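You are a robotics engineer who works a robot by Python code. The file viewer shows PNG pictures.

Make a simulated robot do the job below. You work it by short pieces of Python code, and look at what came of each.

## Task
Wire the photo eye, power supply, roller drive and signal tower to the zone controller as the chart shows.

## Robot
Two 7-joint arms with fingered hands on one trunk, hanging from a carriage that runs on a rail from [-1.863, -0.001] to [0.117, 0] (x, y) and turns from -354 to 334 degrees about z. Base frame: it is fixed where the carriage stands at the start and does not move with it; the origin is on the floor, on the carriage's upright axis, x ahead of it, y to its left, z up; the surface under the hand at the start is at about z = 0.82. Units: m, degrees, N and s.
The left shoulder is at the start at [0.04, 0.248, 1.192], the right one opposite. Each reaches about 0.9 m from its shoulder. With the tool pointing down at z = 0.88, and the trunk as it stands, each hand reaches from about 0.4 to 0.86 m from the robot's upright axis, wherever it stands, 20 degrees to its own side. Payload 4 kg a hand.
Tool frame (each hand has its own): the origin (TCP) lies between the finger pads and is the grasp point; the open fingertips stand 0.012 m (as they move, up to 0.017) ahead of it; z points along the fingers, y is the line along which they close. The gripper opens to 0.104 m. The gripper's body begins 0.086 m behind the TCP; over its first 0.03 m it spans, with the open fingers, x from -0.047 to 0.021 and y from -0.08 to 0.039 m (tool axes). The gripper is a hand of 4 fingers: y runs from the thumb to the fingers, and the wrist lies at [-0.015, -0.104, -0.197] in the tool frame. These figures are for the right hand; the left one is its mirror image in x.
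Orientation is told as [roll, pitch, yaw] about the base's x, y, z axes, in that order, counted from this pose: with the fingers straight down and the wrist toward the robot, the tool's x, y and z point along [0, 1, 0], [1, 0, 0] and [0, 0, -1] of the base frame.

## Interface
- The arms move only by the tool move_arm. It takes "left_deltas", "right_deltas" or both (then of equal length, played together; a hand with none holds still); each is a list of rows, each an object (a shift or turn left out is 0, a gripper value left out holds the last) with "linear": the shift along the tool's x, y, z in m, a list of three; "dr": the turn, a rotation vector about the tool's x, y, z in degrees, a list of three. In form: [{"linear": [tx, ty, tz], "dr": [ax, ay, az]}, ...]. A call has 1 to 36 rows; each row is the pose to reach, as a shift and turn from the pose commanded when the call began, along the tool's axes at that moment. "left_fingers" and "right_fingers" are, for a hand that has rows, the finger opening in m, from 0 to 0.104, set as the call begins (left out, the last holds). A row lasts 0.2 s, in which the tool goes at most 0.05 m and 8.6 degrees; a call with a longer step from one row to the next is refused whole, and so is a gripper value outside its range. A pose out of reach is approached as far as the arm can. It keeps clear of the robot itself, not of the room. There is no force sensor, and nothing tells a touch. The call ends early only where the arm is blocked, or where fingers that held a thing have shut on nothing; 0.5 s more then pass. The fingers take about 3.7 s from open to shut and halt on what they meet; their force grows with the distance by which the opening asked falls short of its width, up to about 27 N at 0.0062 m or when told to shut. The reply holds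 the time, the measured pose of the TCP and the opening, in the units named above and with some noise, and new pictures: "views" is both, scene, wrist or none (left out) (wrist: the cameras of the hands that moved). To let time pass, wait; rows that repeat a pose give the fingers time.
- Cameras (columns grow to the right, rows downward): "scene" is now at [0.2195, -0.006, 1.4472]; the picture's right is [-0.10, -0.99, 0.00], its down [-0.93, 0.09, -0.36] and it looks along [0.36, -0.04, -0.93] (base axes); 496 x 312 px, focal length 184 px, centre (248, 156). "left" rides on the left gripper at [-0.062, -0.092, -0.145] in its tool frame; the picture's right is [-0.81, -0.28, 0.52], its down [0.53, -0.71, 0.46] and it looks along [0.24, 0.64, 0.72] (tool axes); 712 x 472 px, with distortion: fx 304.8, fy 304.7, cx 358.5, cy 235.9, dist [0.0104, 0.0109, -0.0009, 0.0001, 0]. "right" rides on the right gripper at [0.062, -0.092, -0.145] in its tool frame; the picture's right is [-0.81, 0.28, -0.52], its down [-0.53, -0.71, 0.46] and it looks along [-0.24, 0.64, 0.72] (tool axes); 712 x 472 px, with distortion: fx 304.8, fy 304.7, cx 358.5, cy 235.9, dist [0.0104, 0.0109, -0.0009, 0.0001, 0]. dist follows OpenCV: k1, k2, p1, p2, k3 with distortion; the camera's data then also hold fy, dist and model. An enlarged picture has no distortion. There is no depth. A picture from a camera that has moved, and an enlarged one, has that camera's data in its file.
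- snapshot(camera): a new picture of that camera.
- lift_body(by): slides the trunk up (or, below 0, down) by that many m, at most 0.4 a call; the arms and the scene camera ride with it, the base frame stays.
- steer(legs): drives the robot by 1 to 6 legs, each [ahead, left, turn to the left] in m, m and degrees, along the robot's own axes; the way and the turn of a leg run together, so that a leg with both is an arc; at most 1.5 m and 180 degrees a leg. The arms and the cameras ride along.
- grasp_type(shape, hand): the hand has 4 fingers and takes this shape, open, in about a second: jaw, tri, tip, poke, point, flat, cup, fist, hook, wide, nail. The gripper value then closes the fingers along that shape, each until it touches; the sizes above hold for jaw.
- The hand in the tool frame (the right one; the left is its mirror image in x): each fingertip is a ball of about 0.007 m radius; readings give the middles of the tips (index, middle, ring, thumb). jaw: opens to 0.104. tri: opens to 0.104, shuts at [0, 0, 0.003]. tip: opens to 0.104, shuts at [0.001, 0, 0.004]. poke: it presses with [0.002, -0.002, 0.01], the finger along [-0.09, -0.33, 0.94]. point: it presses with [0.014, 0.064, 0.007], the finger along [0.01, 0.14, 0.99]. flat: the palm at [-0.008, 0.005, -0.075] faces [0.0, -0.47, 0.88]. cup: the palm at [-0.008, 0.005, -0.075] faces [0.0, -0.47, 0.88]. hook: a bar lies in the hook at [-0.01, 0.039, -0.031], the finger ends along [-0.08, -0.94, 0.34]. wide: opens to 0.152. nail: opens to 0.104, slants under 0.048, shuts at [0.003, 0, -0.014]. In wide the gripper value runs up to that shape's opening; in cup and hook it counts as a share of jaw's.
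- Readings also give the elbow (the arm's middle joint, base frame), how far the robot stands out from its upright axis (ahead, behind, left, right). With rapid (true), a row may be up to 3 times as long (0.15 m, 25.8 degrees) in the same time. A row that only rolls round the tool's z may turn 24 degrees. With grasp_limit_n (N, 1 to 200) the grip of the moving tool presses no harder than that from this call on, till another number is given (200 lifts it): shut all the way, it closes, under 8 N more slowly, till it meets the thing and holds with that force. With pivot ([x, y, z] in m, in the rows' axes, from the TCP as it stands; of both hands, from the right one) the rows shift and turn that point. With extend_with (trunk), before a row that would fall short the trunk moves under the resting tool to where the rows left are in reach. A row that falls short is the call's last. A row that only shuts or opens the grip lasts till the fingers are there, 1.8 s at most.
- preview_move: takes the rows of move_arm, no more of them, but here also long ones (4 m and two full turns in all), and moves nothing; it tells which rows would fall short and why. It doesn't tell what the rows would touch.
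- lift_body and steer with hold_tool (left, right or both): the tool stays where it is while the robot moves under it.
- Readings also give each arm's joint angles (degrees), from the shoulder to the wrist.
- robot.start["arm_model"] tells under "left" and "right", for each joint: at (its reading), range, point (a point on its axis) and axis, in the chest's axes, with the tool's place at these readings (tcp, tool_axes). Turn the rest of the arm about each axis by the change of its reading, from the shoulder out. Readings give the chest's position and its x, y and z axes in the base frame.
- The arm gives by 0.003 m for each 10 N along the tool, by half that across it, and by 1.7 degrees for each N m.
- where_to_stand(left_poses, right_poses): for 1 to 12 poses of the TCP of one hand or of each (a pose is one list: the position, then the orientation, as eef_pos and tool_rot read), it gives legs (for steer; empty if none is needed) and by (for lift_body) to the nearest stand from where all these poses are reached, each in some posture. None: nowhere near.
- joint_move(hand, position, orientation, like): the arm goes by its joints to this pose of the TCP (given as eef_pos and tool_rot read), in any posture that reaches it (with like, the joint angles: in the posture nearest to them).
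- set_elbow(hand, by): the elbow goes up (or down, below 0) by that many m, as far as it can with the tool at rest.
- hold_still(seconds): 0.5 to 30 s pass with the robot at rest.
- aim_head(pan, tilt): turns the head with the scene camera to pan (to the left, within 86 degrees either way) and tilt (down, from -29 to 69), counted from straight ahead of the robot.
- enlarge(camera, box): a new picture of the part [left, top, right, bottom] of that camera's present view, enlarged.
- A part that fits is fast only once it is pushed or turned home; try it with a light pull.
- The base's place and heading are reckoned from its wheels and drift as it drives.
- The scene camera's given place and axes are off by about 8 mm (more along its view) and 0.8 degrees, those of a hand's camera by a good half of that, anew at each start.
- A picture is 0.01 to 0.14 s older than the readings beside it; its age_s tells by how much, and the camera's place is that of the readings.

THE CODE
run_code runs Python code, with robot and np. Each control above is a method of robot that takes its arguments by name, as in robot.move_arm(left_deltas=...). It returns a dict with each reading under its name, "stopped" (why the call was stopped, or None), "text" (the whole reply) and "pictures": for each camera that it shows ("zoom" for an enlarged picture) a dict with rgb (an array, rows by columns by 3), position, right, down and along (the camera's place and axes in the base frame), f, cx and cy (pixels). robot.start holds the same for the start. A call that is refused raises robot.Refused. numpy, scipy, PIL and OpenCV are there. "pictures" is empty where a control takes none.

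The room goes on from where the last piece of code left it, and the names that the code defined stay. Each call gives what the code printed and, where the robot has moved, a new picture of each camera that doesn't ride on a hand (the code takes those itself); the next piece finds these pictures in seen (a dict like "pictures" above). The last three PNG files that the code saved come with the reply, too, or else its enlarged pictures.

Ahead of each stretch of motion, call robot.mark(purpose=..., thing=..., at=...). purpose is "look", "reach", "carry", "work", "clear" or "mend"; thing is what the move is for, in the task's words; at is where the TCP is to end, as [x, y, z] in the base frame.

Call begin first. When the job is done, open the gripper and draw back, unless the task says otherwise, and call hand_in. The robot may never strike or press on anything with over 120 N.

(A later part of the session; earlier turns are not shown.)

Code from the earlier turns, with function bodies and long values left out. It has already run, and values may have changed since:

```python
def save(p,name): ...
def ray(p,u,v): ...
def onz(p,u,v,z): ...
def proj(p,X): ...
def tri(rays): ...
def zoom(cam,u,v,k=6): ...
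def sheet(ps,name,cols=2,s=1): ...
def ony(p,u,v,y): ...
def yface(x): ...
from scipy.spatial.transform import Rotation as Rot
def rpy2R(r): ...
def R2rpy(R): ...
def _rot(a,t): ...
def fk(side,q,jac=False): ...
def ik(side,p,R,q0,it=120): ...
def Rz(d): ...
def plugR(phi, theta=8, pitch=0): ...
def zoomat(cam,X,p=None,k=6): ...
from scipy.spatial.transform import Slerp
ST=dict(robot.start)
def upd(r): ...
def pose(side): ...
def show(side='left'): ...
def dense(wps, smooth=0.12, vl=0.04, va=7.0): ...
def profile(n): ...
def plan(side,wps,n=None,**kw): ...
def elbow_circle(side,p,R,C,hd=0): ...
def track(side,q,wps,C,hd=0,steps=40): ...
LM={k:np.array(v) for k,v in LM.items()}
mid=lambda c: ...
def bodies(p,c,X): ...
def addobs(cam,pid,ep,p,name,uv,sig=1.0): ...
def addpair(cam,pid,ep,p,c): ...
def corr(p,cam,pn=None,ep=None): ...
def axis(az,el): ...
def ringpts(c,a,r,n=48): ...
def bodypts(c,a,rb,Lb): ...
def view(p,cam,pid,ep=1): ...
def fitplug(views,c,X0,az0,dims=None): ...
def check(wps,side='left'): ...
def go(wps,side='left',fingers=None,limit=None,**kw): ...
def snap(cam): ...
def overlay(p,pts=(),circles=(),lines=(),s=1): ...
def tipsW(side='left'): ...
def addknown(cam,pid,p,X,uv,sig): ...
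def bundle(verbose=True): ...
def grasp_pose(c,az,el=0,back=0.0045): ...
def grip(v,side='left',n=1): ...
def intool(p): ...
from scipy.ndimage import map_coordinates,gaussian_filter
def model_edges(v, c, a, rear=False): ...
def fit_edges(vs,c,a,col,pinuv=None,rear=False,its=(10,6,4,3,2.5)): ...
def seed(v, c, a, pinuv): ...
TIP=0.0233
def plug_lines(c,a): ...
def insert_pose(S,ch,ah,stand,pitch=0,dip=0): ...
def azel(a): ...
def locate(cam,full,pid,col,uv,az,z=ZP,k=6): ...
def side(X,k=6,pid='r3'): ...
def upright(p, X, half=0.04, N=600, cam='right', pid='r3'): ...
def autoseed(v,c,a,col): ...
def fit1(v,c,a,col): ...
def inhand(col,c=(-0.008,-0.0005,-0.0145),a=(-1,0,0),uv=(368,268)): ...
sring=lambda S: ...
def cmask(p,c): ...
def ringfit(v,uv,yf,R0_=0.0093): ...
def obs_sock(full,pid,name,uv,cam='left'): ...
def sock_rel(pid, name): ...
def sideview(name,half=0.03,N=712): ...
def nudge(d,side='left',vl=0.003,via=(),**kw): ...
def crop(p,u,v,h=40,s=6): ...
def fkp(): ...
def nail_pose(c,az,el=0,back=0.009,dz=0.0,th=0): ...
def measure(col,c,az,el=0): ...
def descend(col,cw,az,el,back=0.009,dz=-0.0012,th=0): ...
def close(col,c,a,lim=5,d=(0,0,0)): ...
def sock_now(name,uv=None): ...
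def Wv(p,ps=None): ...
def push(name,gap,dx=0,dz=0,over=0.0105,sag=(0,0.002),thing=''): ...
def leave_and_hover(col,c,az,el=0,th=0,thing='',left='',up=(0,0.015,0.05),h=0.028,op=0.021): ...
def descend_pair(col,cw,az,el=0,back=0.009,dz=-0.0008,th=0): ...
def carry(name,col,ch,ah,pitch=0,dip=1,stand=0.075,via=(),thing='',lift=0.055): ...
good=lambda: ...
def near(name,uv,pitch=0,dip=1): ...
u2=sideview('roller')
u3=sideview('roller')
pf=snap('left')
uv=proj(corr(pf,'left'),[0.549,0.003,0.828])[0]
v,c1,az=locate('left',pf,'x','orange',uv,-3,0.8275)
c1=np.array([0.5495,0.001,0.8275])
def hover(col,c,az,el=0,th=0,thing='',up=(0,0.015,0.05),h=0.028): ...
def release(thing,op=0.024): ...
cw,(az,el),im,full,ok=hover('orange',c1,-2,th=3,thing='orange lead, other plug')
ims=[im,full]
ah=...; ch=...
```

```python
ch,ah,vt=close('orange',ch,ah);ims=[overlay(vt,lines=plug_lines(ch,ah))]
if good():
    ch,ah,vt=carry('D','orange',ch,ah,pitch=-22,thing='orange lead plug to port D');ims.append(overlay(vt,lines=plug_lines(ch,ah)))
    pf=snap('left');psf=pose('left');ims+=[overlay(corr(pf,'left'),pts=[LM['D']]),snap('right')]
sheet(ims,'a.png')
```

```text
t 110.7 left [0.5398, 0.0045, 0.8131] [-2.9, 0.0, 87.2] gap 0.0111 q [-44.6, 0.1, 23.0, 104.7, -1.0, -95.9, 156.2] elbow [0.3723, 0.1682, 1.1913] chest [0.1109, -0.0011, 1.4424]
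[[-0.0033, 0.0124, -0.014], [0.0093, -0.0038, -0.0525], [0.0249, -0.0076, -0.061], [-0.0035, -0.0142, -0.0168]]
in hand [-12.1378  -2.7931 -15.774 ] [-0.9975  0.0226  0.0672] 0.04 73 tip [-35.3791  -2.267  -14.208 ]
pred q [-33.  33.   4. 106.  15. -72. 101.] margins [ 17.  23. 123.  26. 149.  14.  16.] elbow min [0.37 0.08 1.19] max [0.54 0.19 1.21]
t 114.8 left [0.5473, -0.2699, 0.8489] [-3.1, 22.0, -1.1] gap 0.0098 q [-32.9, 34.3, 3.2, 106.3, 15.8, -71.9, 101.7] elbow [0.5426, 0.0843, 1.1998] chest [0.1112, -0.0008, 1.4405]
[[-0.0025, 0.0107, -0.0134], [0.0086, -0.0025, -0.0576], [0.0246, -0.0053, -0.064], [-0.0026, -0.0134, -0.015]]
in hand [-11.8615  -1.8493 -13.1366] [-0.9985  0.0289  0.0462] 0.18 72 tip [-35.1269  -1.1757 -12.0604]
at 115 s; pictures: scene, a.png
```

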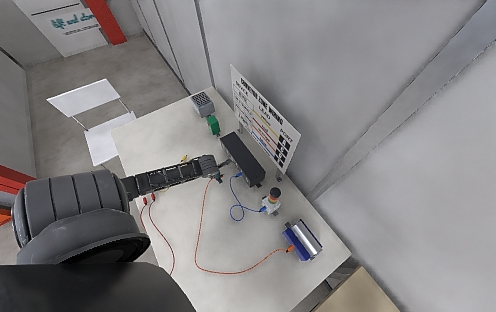

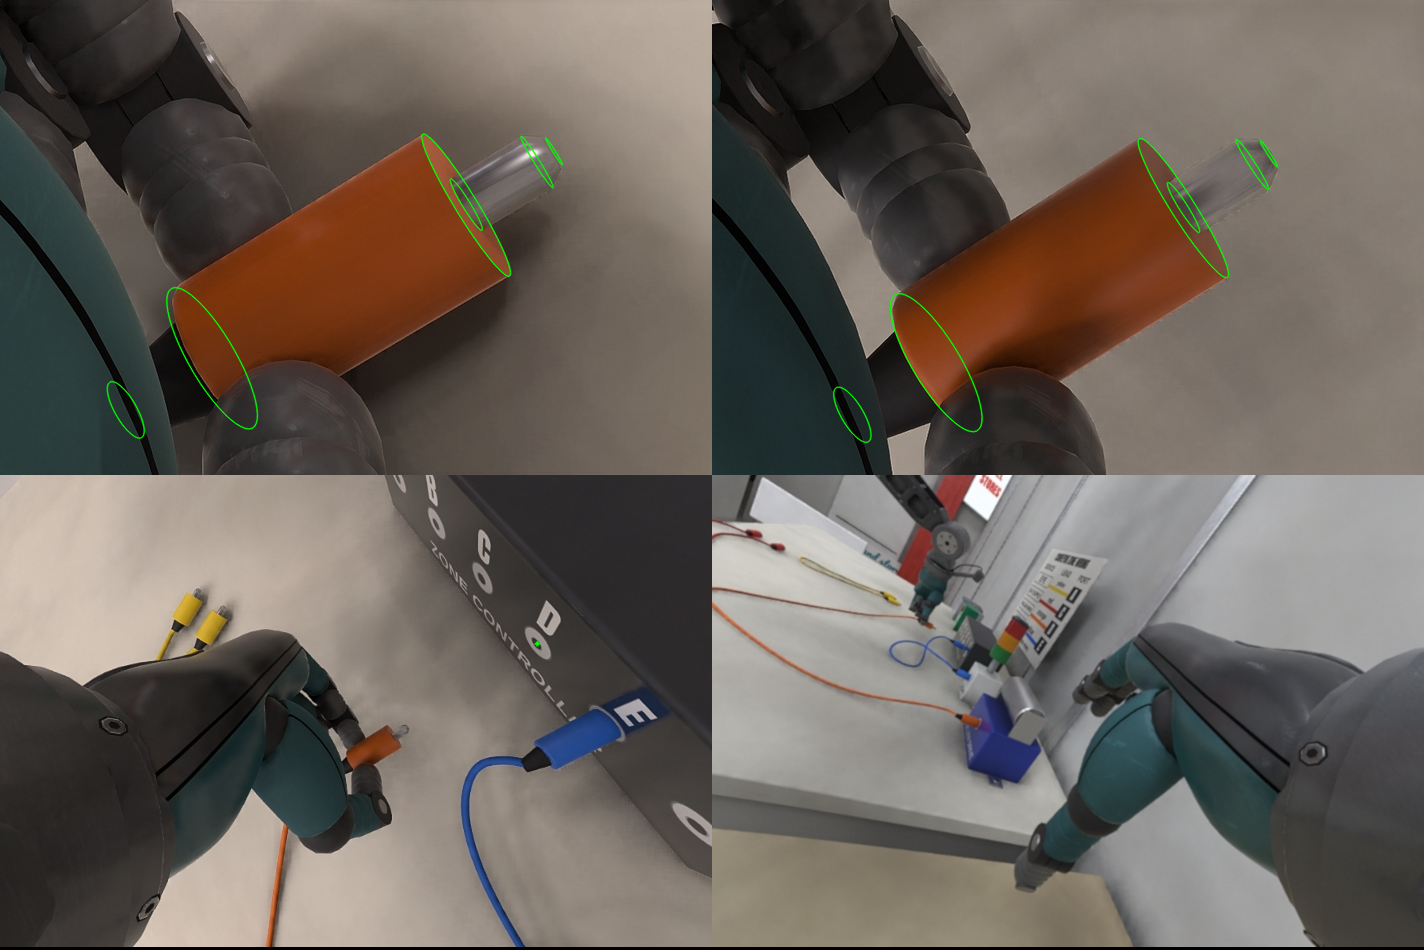

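```python
def neighbour(col,name):
    X=LM[name]+[-0.002,0.028,0];full=snap('left');v=Wv(zoom('left',*proj(Wv(full),X)[0],5))
    m=cmask(v,col)
    ys=np.linspace(0.019,0.025,7);out=[]
    for y in ys:
        xs=np.linspace(-0.016,0.016,321);U=proj(v,LM[name]+np.c_[xs-0.002,np.full(321,y),np.zeros(321)])-0.5
        k=map_coordinates(m.astype(float),[U[:,1],U[:,0]],order=1)>0.5
        if k.any(): out.append(((xs[k].min()+xs[k].max())/2-0.002+LM[name][0],xs[k].max()-xs[k].min()))
    out=np.array(out);print('neighbour x',out[:,0],'width',out[:,1]);return v
vn0=neighbour('blue','E')
S,im=near('D',(538,167),-22)
vn=neighbour('blue','E');ch,ah,vt=(ch,ah,intool(zoom('left',375,266)));p0,Rr=pose('left');print('tip',p0+Rr@(ch+ah*TIP))
u1=sideview('D');pn=snap('left');sheet([u1,sideview('D',0.08),overlay(vt,lines=plug_lines(ch,ah)),pn],'a.png')
```

```text
neighbour x [0.5059 0.5059 0.5059 0.5059 0.5059 0.5059 0.5059] width [0.0149 0.0149 0.0149 0.0149 0.0149 0.0149 0.0149]
socket by size [ 0.5521 -0.3795  0.8662] by height [ 0.5522 -0.3797  0.8655] map [ 0.5526 -0.3802  0.8655] fit 0.63
pred q [-18.  34.  -2.  98.  17. -77.  99.] margins [ 33.  57. 144.  38. 147.  38.  70.] elbow min [0.54 0.02 1.18] max [0.54 0.08 1.2 ]
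aim [ 0.5491 -0.341   0.8528] [-2.2387 21.9844 -1.383 ]
t 116.5 left [0.5482, -0.3402, 0.8533] [-2.5, 21.8, -1.3] gap 0.0098 q [-18.5, 34.3, -1.9, 98.1, 16.7, -76.9, 99.2] elbow [0.542, 0.0216, 1.1751] chest [0.1112, -0.0007, 1.4409]
tip-socket by reading [-0.8207  4.8414  0.6978] by joints [0.2828 4.7458 0.4354]
neighbour x [0.5056 0.5056 0.5056 0.5056 0.5056 0.5056 0.5056] width [0.0145 0.0146 0.0146 0.0146 0.0146 0.0146 0.0145]
tip [ 0.5514 -0.3748  0.8663]
at 117 s; pictures: scene, a.png
```

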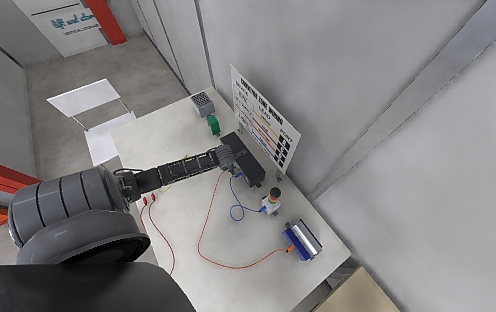

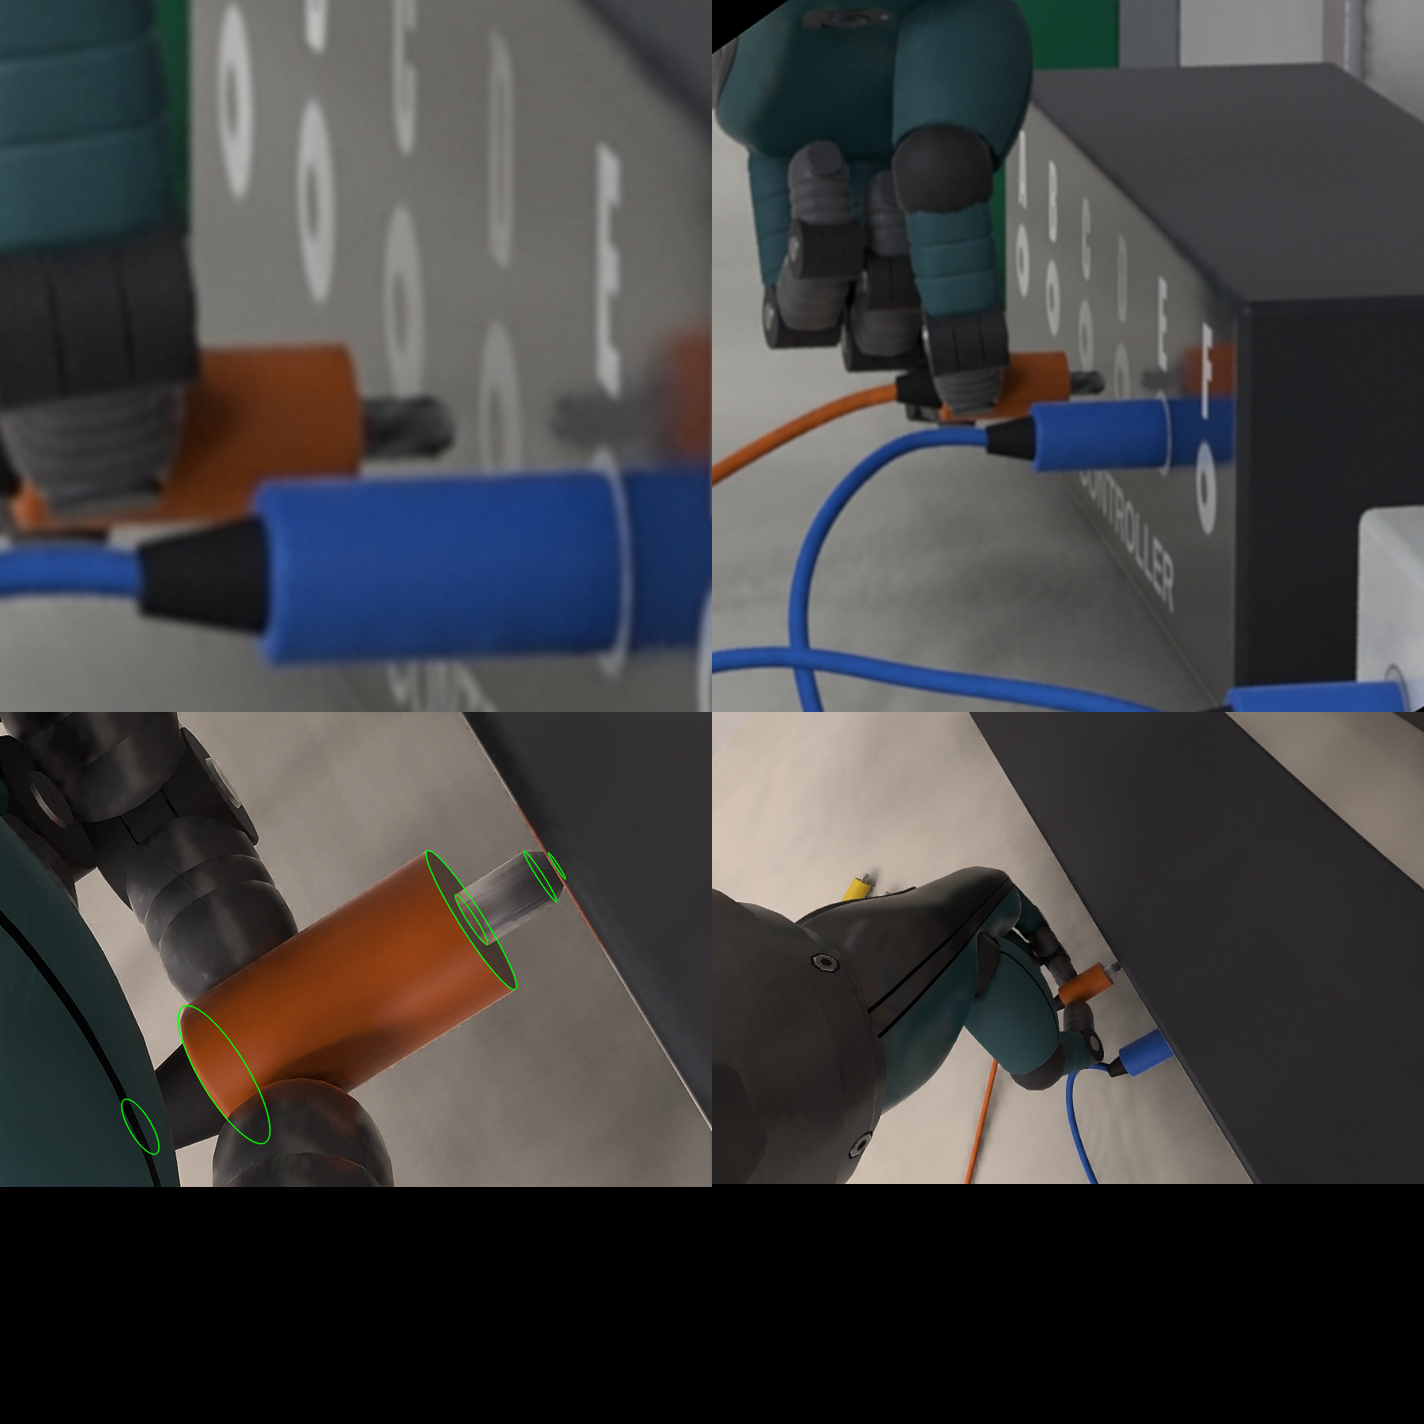

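```python
push('D',0.0041,0.0003,-0.0005,sag=(0,0.0018),thing='orange lead plug into port D')
u2=sideview('D');sheet([u1,u2,overlay(intool(zoom('left',385,295,3)),lines=plug_lines(ch,ah))],'a.png')
```

```text
before [ 0.5481 -0.3396  0.8522] [0.1112, -0.0007, 1.4409]
t 118.5 left [0.5503, -0.3561, 0.8508] [-1.9, 21.9, -0.8] gap 0.0083 q [-14.5, 33.7, -3.1, 94.9, 16.6, -77.8, 98.2] elbow [0.5388, 0.0023, 1.1677] chest [0.1111, 0.0013, 1.4414]
[[-0.0025, 0.0107, -0.0134], [0.009, -0.0026, -0.0579], [0.0254, -0.0044, -0.0642], [-0.0015, -0.0116, -0.0161]] [ 0.5501 -0.3574  0.8511]
at 118 s; pictures: scene, a.png
```

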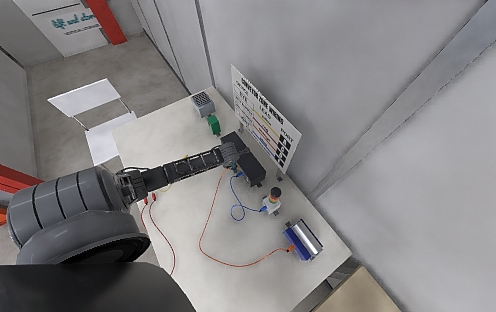

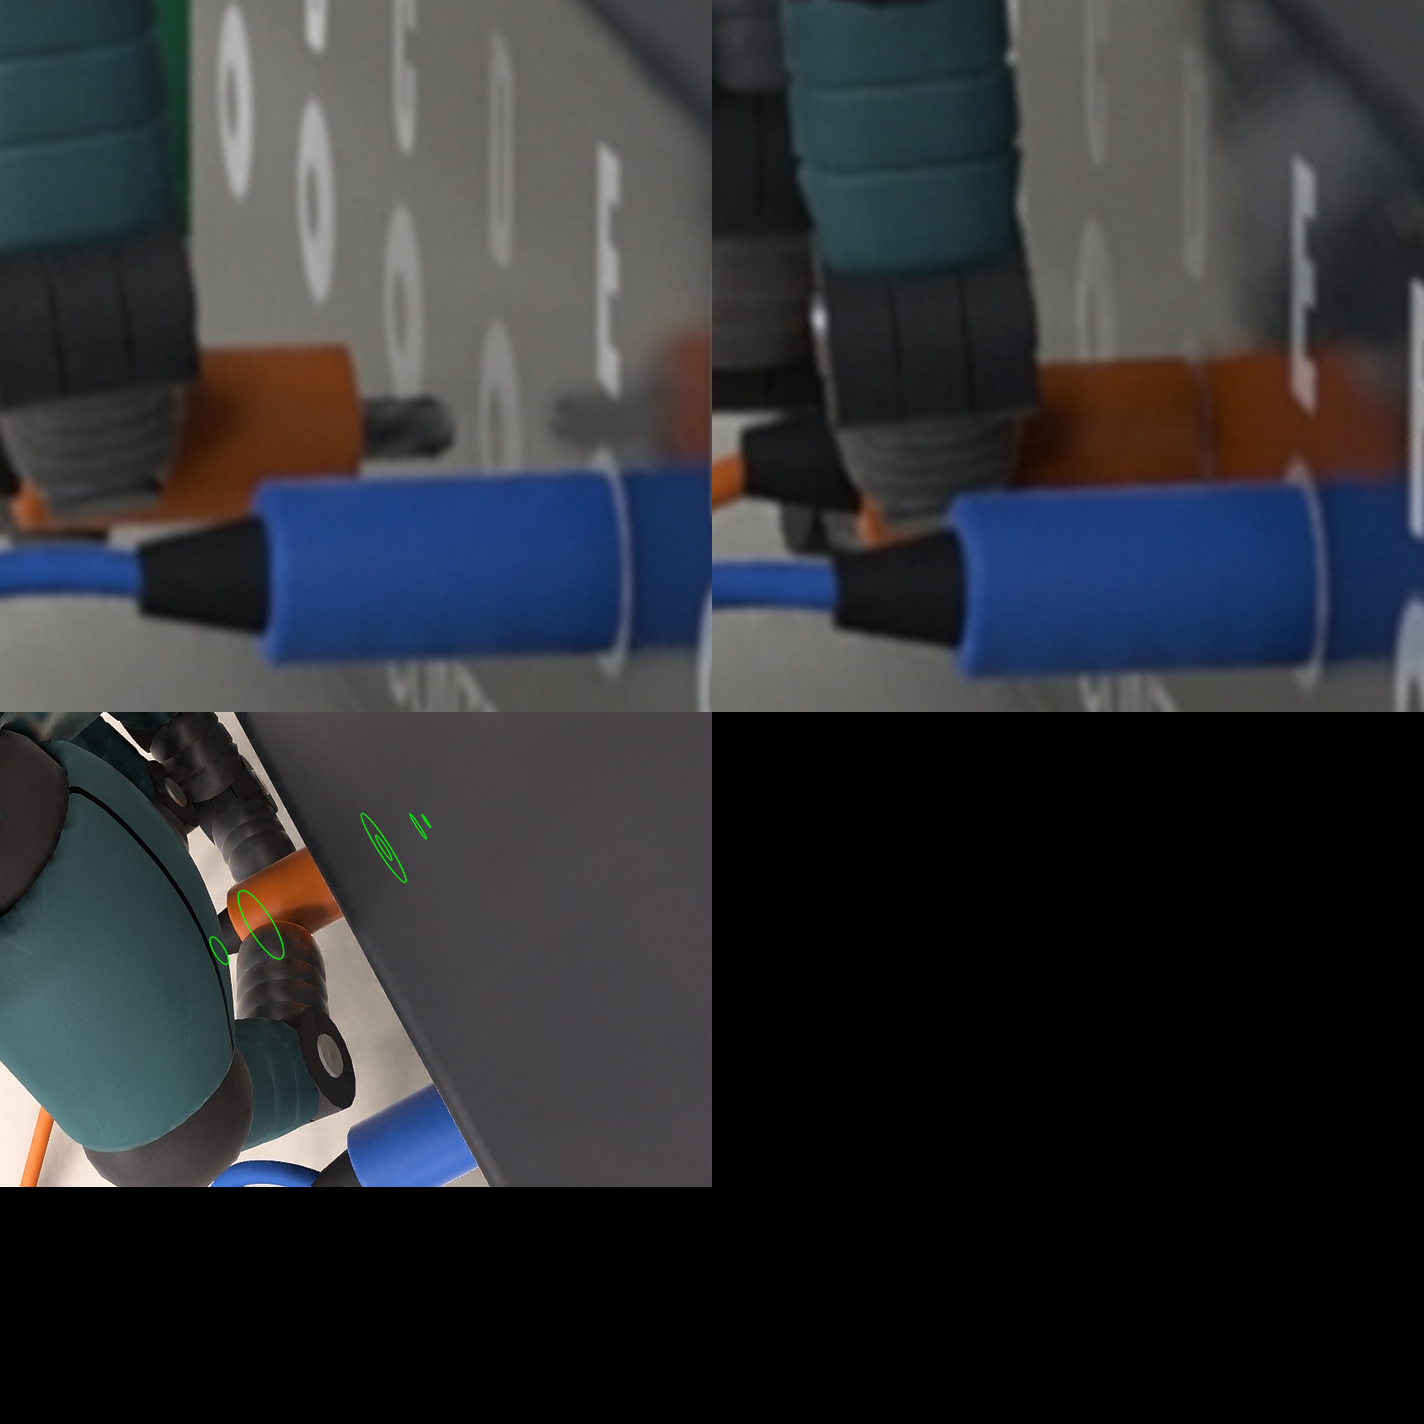

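```python
r=nudge([0,0.0125,-0.0018],vl=0.005);print(ST['left_fingertips'],fkp())
u3=sideview('D');sheet([u2,u3],'a.png')
```

```text
t 119.6 left [0.5477, -0.3542, 0.8518] [-2.5, 21.8, -1.3] gap 0.0083 q [-16.0, 33.8, -2.5, 96.2, 16.5, -77.3, 98.4] elbow [0.5409, 0.0108, 1.1737] chest [0.112, -0.0003, 1.4417]
[[-0.0025, 0.0107, -0.0134], [0.0089, -0.0026, -0.0588], [0.0251, -0.004, -0.0658], [-0.0042, -0.0115, -0.0155]] [ 0.5493 -0.3521  0.8527]
at 120 s; pictures: scene, a.png
```

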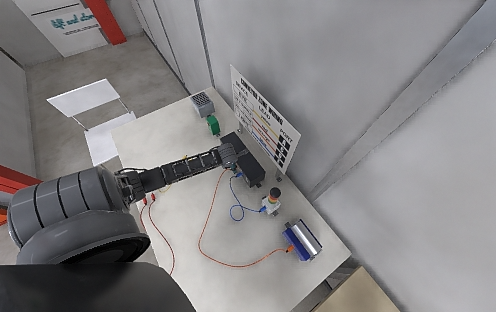

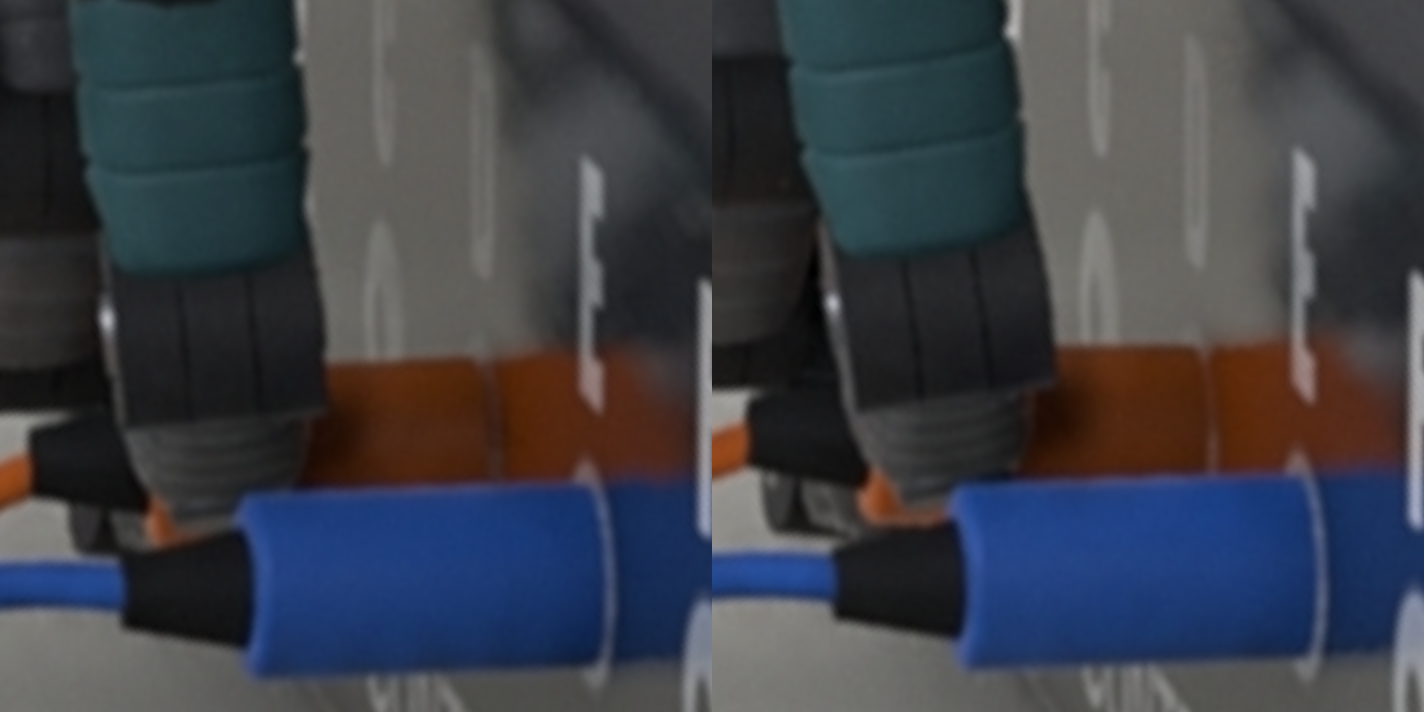

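```python
release('orange lead plug in port D',0.021)
c1=np.array([0.732,-0.1944,0.8275])
cw,(az,el),im,full,ok=hover('yellow',c1,-65.6,thing='yellow lead plug',up=(0.019,0.015,0.047))
ims=[im,full]
if ok and abs(cw[2]-0.8275)<0.003 and abs(el)<3:
    ch,ah,vt=descend_pair('yellow',cw,az);ims+=[overlay(vt,lines=plug_lines(ch,ah)),snap('left')]
sheet(ims,'a.png')
```

```text
t 121.0 left [0.5491, -0.3523, 0.8527] [-2.5, 21.8, -1.3] gap 0.0221 q [-16.2, 33.8, -2.4, 96.4, 16.5, -77.3, 98.5] elbow [0.5375, 0.0104, 1.1726] chest [0.112, -0.0001, 1.4417]
[[-0.0019, 0.0181, -0.0138], [0.0084, -0.0042, -0.0484], [0.0243, -0.0074, -0.0563], [-0.0028, -0.0185, -0.0146]]
pred q [-34.  35.  12.  92.   4. -78. 116.] margins [ 32.  57. 135.  39. 145.  33.  56.] elbow min [0.54 0.01 1.17] max [0.56 0.09 1.21]
t 123.4 left [0.7283, -0.1839, 0.8407] [0.1, 0.3, 24.4] gap 0.0214 q [-34.3, 36.2, 11.7, 91.7, 4.7, -77.7, 116.5] elbow [0.5529, 0.0839, 1.2113] chest [0.112, -0.0001, 1.4419]
plug [ 0.7312 -0.1921  0.8276] [-66.1653  -0.3228] 0.08 75
t 125.9 left [0.7273, -0.1795, 0.8131] [0.0, -0.5, 23.7] gap 0.0214 q [-31.5, 34.6, 8.9, 86.4, 1.5, -74.2, 117.5] elbow [0.5446, 0.0786, 1.2027] chest [0.1121, -0.0001, 1.4419]
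[ 0.7278 -0.1814  0.8123]
in hand [-12.8461  -2.149  -15.828 ] [-1.      0.0025  0.0091] 0.04 71 tip [-36.1451  -2.0908 -15.6166]
at 126 s; pictures: scene, a.png
```

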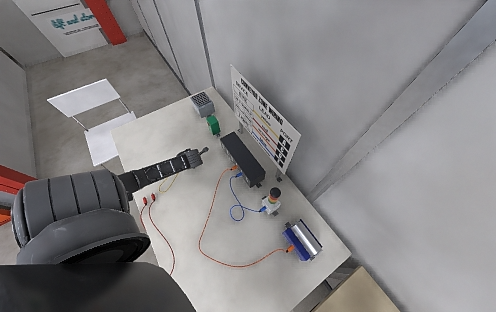

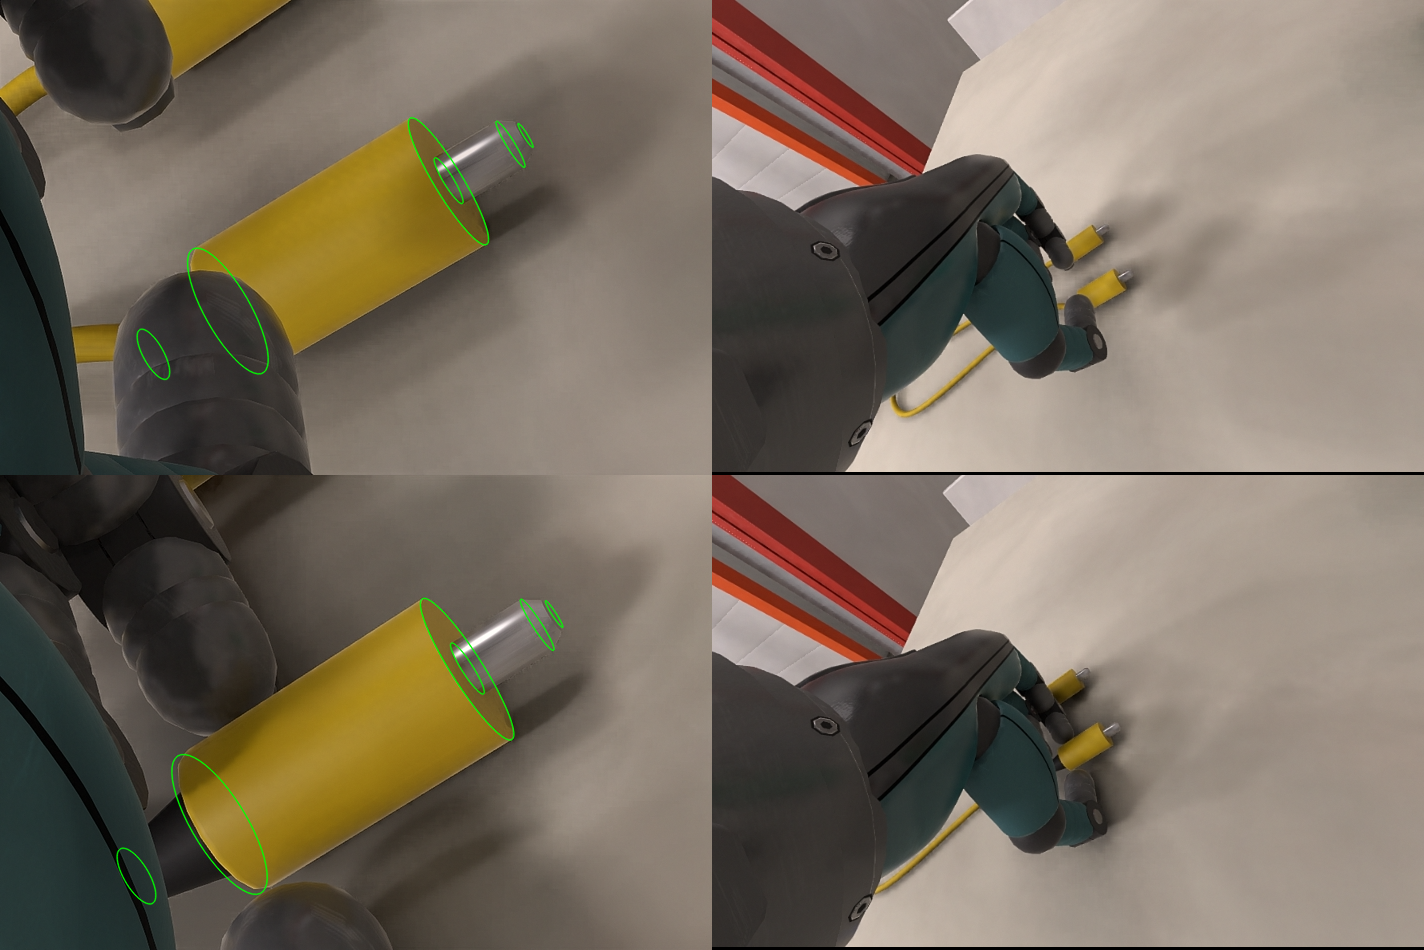

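```python
ch,ah,vt=close('yellow',ch,ah);ims=[overlay(vt,lines=plug_lines(ch,ah))]
if good():
    ch,ah,vt=carry('A','yellow',ch,ah,pitch=0,dip=1.5,thing='yellow lead plug to port A',lift=0.045);ims.append(overlay(vt,lines=plug_lines(ch,ah)))
    pf=snap('left');psf=pose('left');ims+=[overlay(corr(pf,'left'),pts=[LM['A']]),snap('right')]
sheet(ims,'a.png')
```

```text
t 127.0 left [0.7275, -0.1806, 0.8131] [0.0, -0.5, 23.7] gap 0.0116 q [-31.5, 34.5, 8.9, 86.4, 1.5, -74.2, 117.5] elbow [0.5476, 0.0791, 1.2003] chest [0.112, -0.0001, 1.4419]
[[-0.0039, 0.0117, -0.0129], [0.0094, -0.0043, -0.0521], [0.0252, -0.0072, -0.0599], [-0.0034, -0.0142, -0.0157]]
in hand [-13.3935  -3.3821 -16.2093] [-0.9999 -0.015   0.0085] 0.22 71 tip [-36.69    -3.7307 -16.0101]
pred q [-28.  41.   2.  94.   1. -73. 106.] margins [ 29.  58. 134.  45. 160.  36.  55.] elbow min [0.55 0.05 1.2 ] max [0.58 0.09 1.23]
t 129.1 left [0.693, -0.2693, 0.8494] [0.8, 0.0, 1.0] gap 0.0104 q [-28.0, 41.0, 1.6, 94.0, 1.4, -72.8, 105.9] elbow [0.5742, 0.0524, 1.2125] chest [0.1119, -0.0002, 1.4418]
[[-0.0032, 0.0125, -0.0132], [0.0073, -0.0025, -0.0564], [0.0248, -0.0047, -0.0641], [-0.0028, -0.0137, -0.0161]]
in hand [-12.8305  -2.2472 -14.6962] [-0.9999 -0.0043  0.0134] 0.24 75 tip [-36.1282  -2.3476 -14.3846]
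at 129 s; pictures: scene, a.png
```

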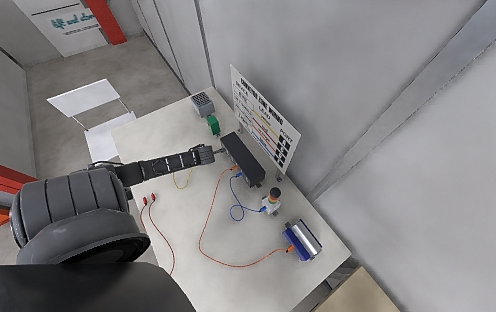

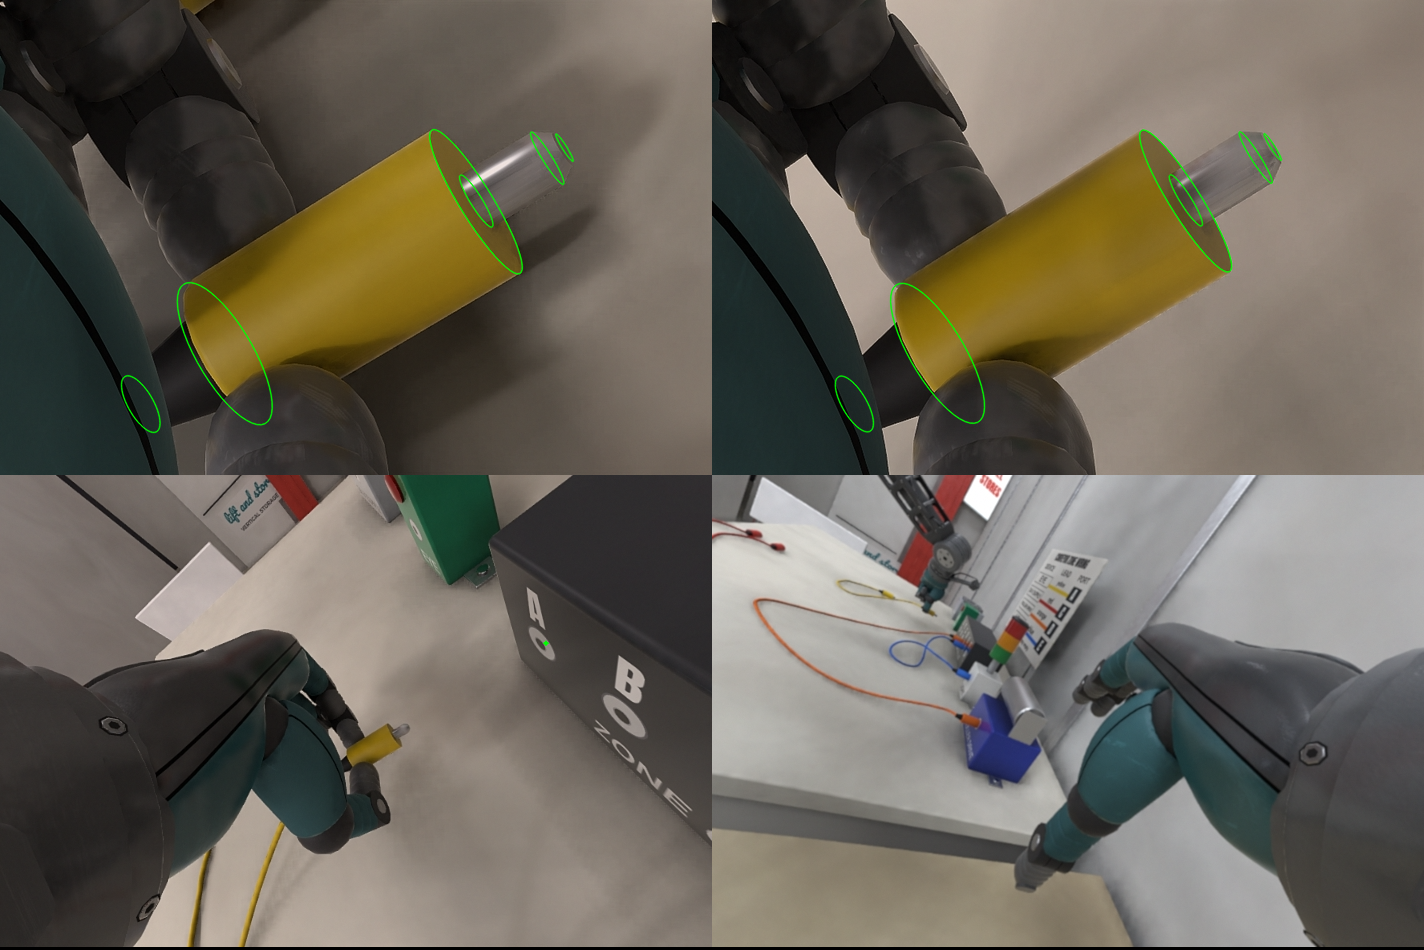

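```python
SB=sock_now('B',(625,241))
S,im=near('A',(542,168),0,1.5)
vt=intool(zoom('left',375,266))
u1=sideview('A');pn=snap('left');sheet([u1,sideview('A',0.08),overlay(vt,lines=plug_lines(ch,ah)),pn],'a.png')
```

```text
socket by size [ 0.6443 -0.3791  0.8649] by height [ 0.6441 -0.3789  0.8655] map [ 0.6444 -0.3803  0.8655] fit 0.86
socket by size [ 0.6905 -0.3794  0.8649] by height [ 0.6901 -0.3792  0.8655] map [ 0.6903 -0.3806  0.8655] fit 0.64
pred q [-14.  40.  -4.  86.   1. -75. 102.] margins [ 38.  63. 143.  50. 163.  40.  66.] elbow min [ 0.57 -0.    1.19] max [0.57 0.05 1.21]
aim [ 0.6923 -0.3389  0.8515] [ 0.7337 -0.008   0.2467]
t 130.7 left [0.6912, -0.3393, 0.8519] [0.8, 0.0, 0.2] gap 0.0107 q [-13.9, 39.9, -4.2, 85.6, 1.3, -74.7, 101.7] elbow [0.5656, -0.0046, 1.1913] chest [0.1106, 0.0001, 1.4422]
tip-socket by reading [-1.1754  3.5601  0.4014] by joints [ 0.2454  4.5053 -0.0964]
at 131 s; pictures: scene, a.png
```

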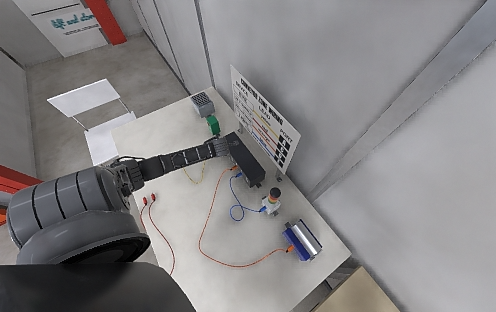

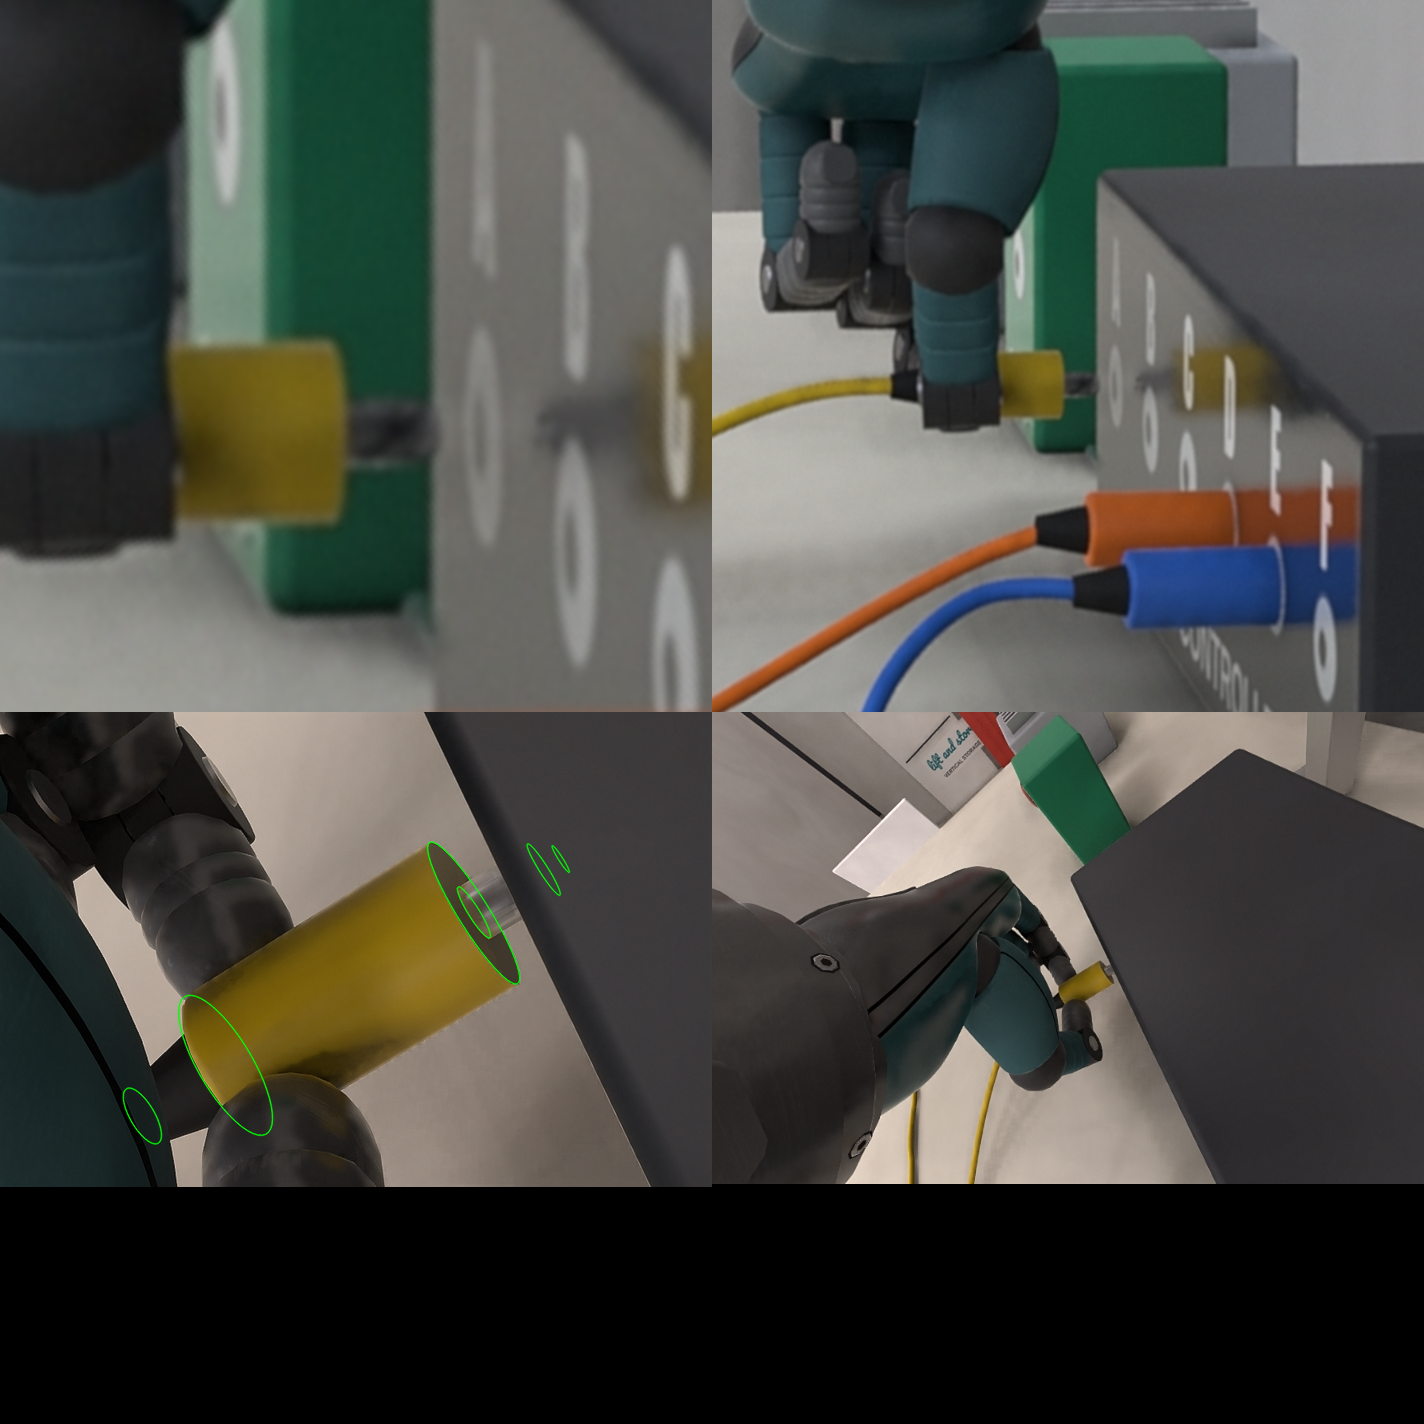

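```python
def edge_x(v,ys,x0,z):
    g=gaussian_filter(v['rgb'].astype(float),(0.6,0.6,0));out=[];xs=np.linspace(x0-0.006,x0+0.006,121)
    for y in ys:
        U=proj(v,np.c_[xs,np.full(121,y),np.full(121,z)])-0.5
        I=np.stack([map_coordinates(g[...,k],[U[:,1],U[:,0]],order=3) for k in range(3)],1);out.append(xs[3:-3][np.linalg.norm(I[6:]-I[:-6],axis=1).argmax()])
    return np.array(out)
e0=edge_x(Wv(pf,psf),np.linspace(-0.388,-0.405,5),0.720,0.9095);e1=edge_x(Wv(pn),np.linspace(-0.388,-0.405,5),0.720,0.9095);print(e0,e1)
p0,Rr=pose('left');ex=(p0+Rr@(ch+ah*TIP))[0]-(S[0]+np.median(e1)-np.median(e0));print('x error',ex)
if abs(ex)<0.002: push('A',0.0038,-(ex*0.7+0.0002),-0.00045,sag=(-0.0005,0.002),thing='yellow lead plug into port A')
u2=sideview('A');sheet([u1,u2],'a.png')
```

```text
[0.7189 0.7189 0.7188 0.7188 0.7187] [0.7191 0.7195 0.7193 0.7195 0.7193]
x error -0.0016753769623522041
before [ 0.6914 -0.3383  0.8521] [0.1106, 0.0001, 1.4422]
t 132.7 left [0.6936, -0.3526, 0.8519] [1.3, -0.1, 0.4] gap 0.0087 q [-9.9, 38.9, -5.3, 82.5, 0.9, -75.2, 100.4] elbow [0.5637, -0.0187, 1.1861] chest [0.1109, 0.0007, 1.4416]
[[-0.0025, 0.0101, -0.0137], [0.0079, -0.0022, -0.0577], [0.0254, -0.0038, -0.0652], [-0.0022, -0.0127, -0.0159]] [ 0.6925 -0.3554  0.851 ]
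at 133 s; pictures: scene, a.png
```

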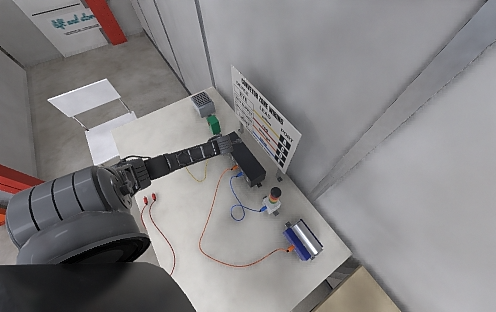

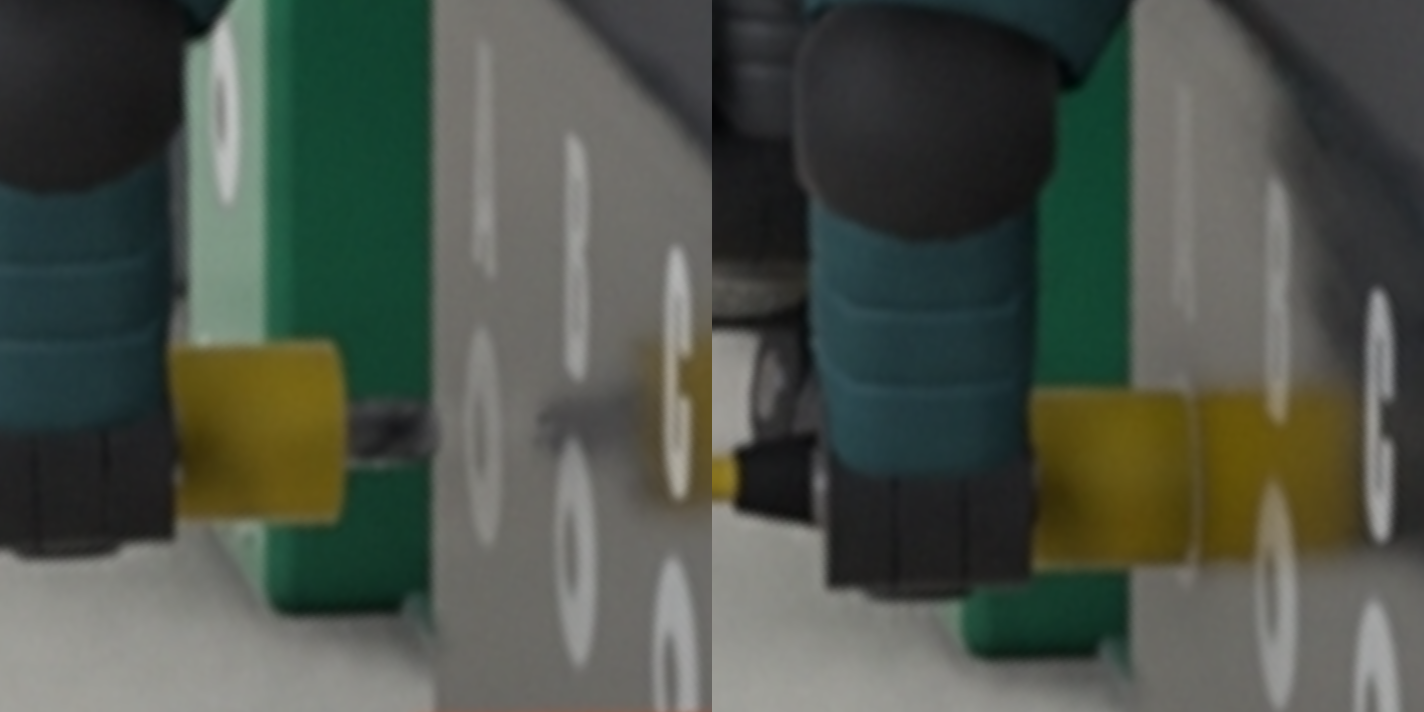

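```python
r=nudge([0.0005,0.0125,-0.002],vl=0.005);print(ST['left_fingertips'],fkp())
u3=sideview('A');pr=snap('right')
v,c1,az=locate('right',pr,'r3','yellow',proj(view(pr,'right','r3'),[0.775,-0.174,0.828])[0],-64,0.8285);print(c1,az)
sheet([u2,u3,v],'a.png')
```

```text
t 133.9 left [0.6914, -0.3514, 0.8503] [0.8, 0.0, 0.1] gap 0.0087 q [-11.3, 39.1, -4.8, 83.5, 0.9, -74.7, 100.7] elbow [0.5616, -0.0148, 1.1892] chest [0.1115, -0.0005, 1.4414]
[[-0.0025, 0.0101, -0.0137], [0.0079, -0.0022, -0.0577], [0.0254, -0.0038, -0.0652], [-0.0028, -0.0129, -0.0146]] [ 0.6921 -0.3501  0.8504]
[ 0.7928 -0.1758  0.8285] -3.7245431703957497
at 134 s; pictures: scene, a.png
```

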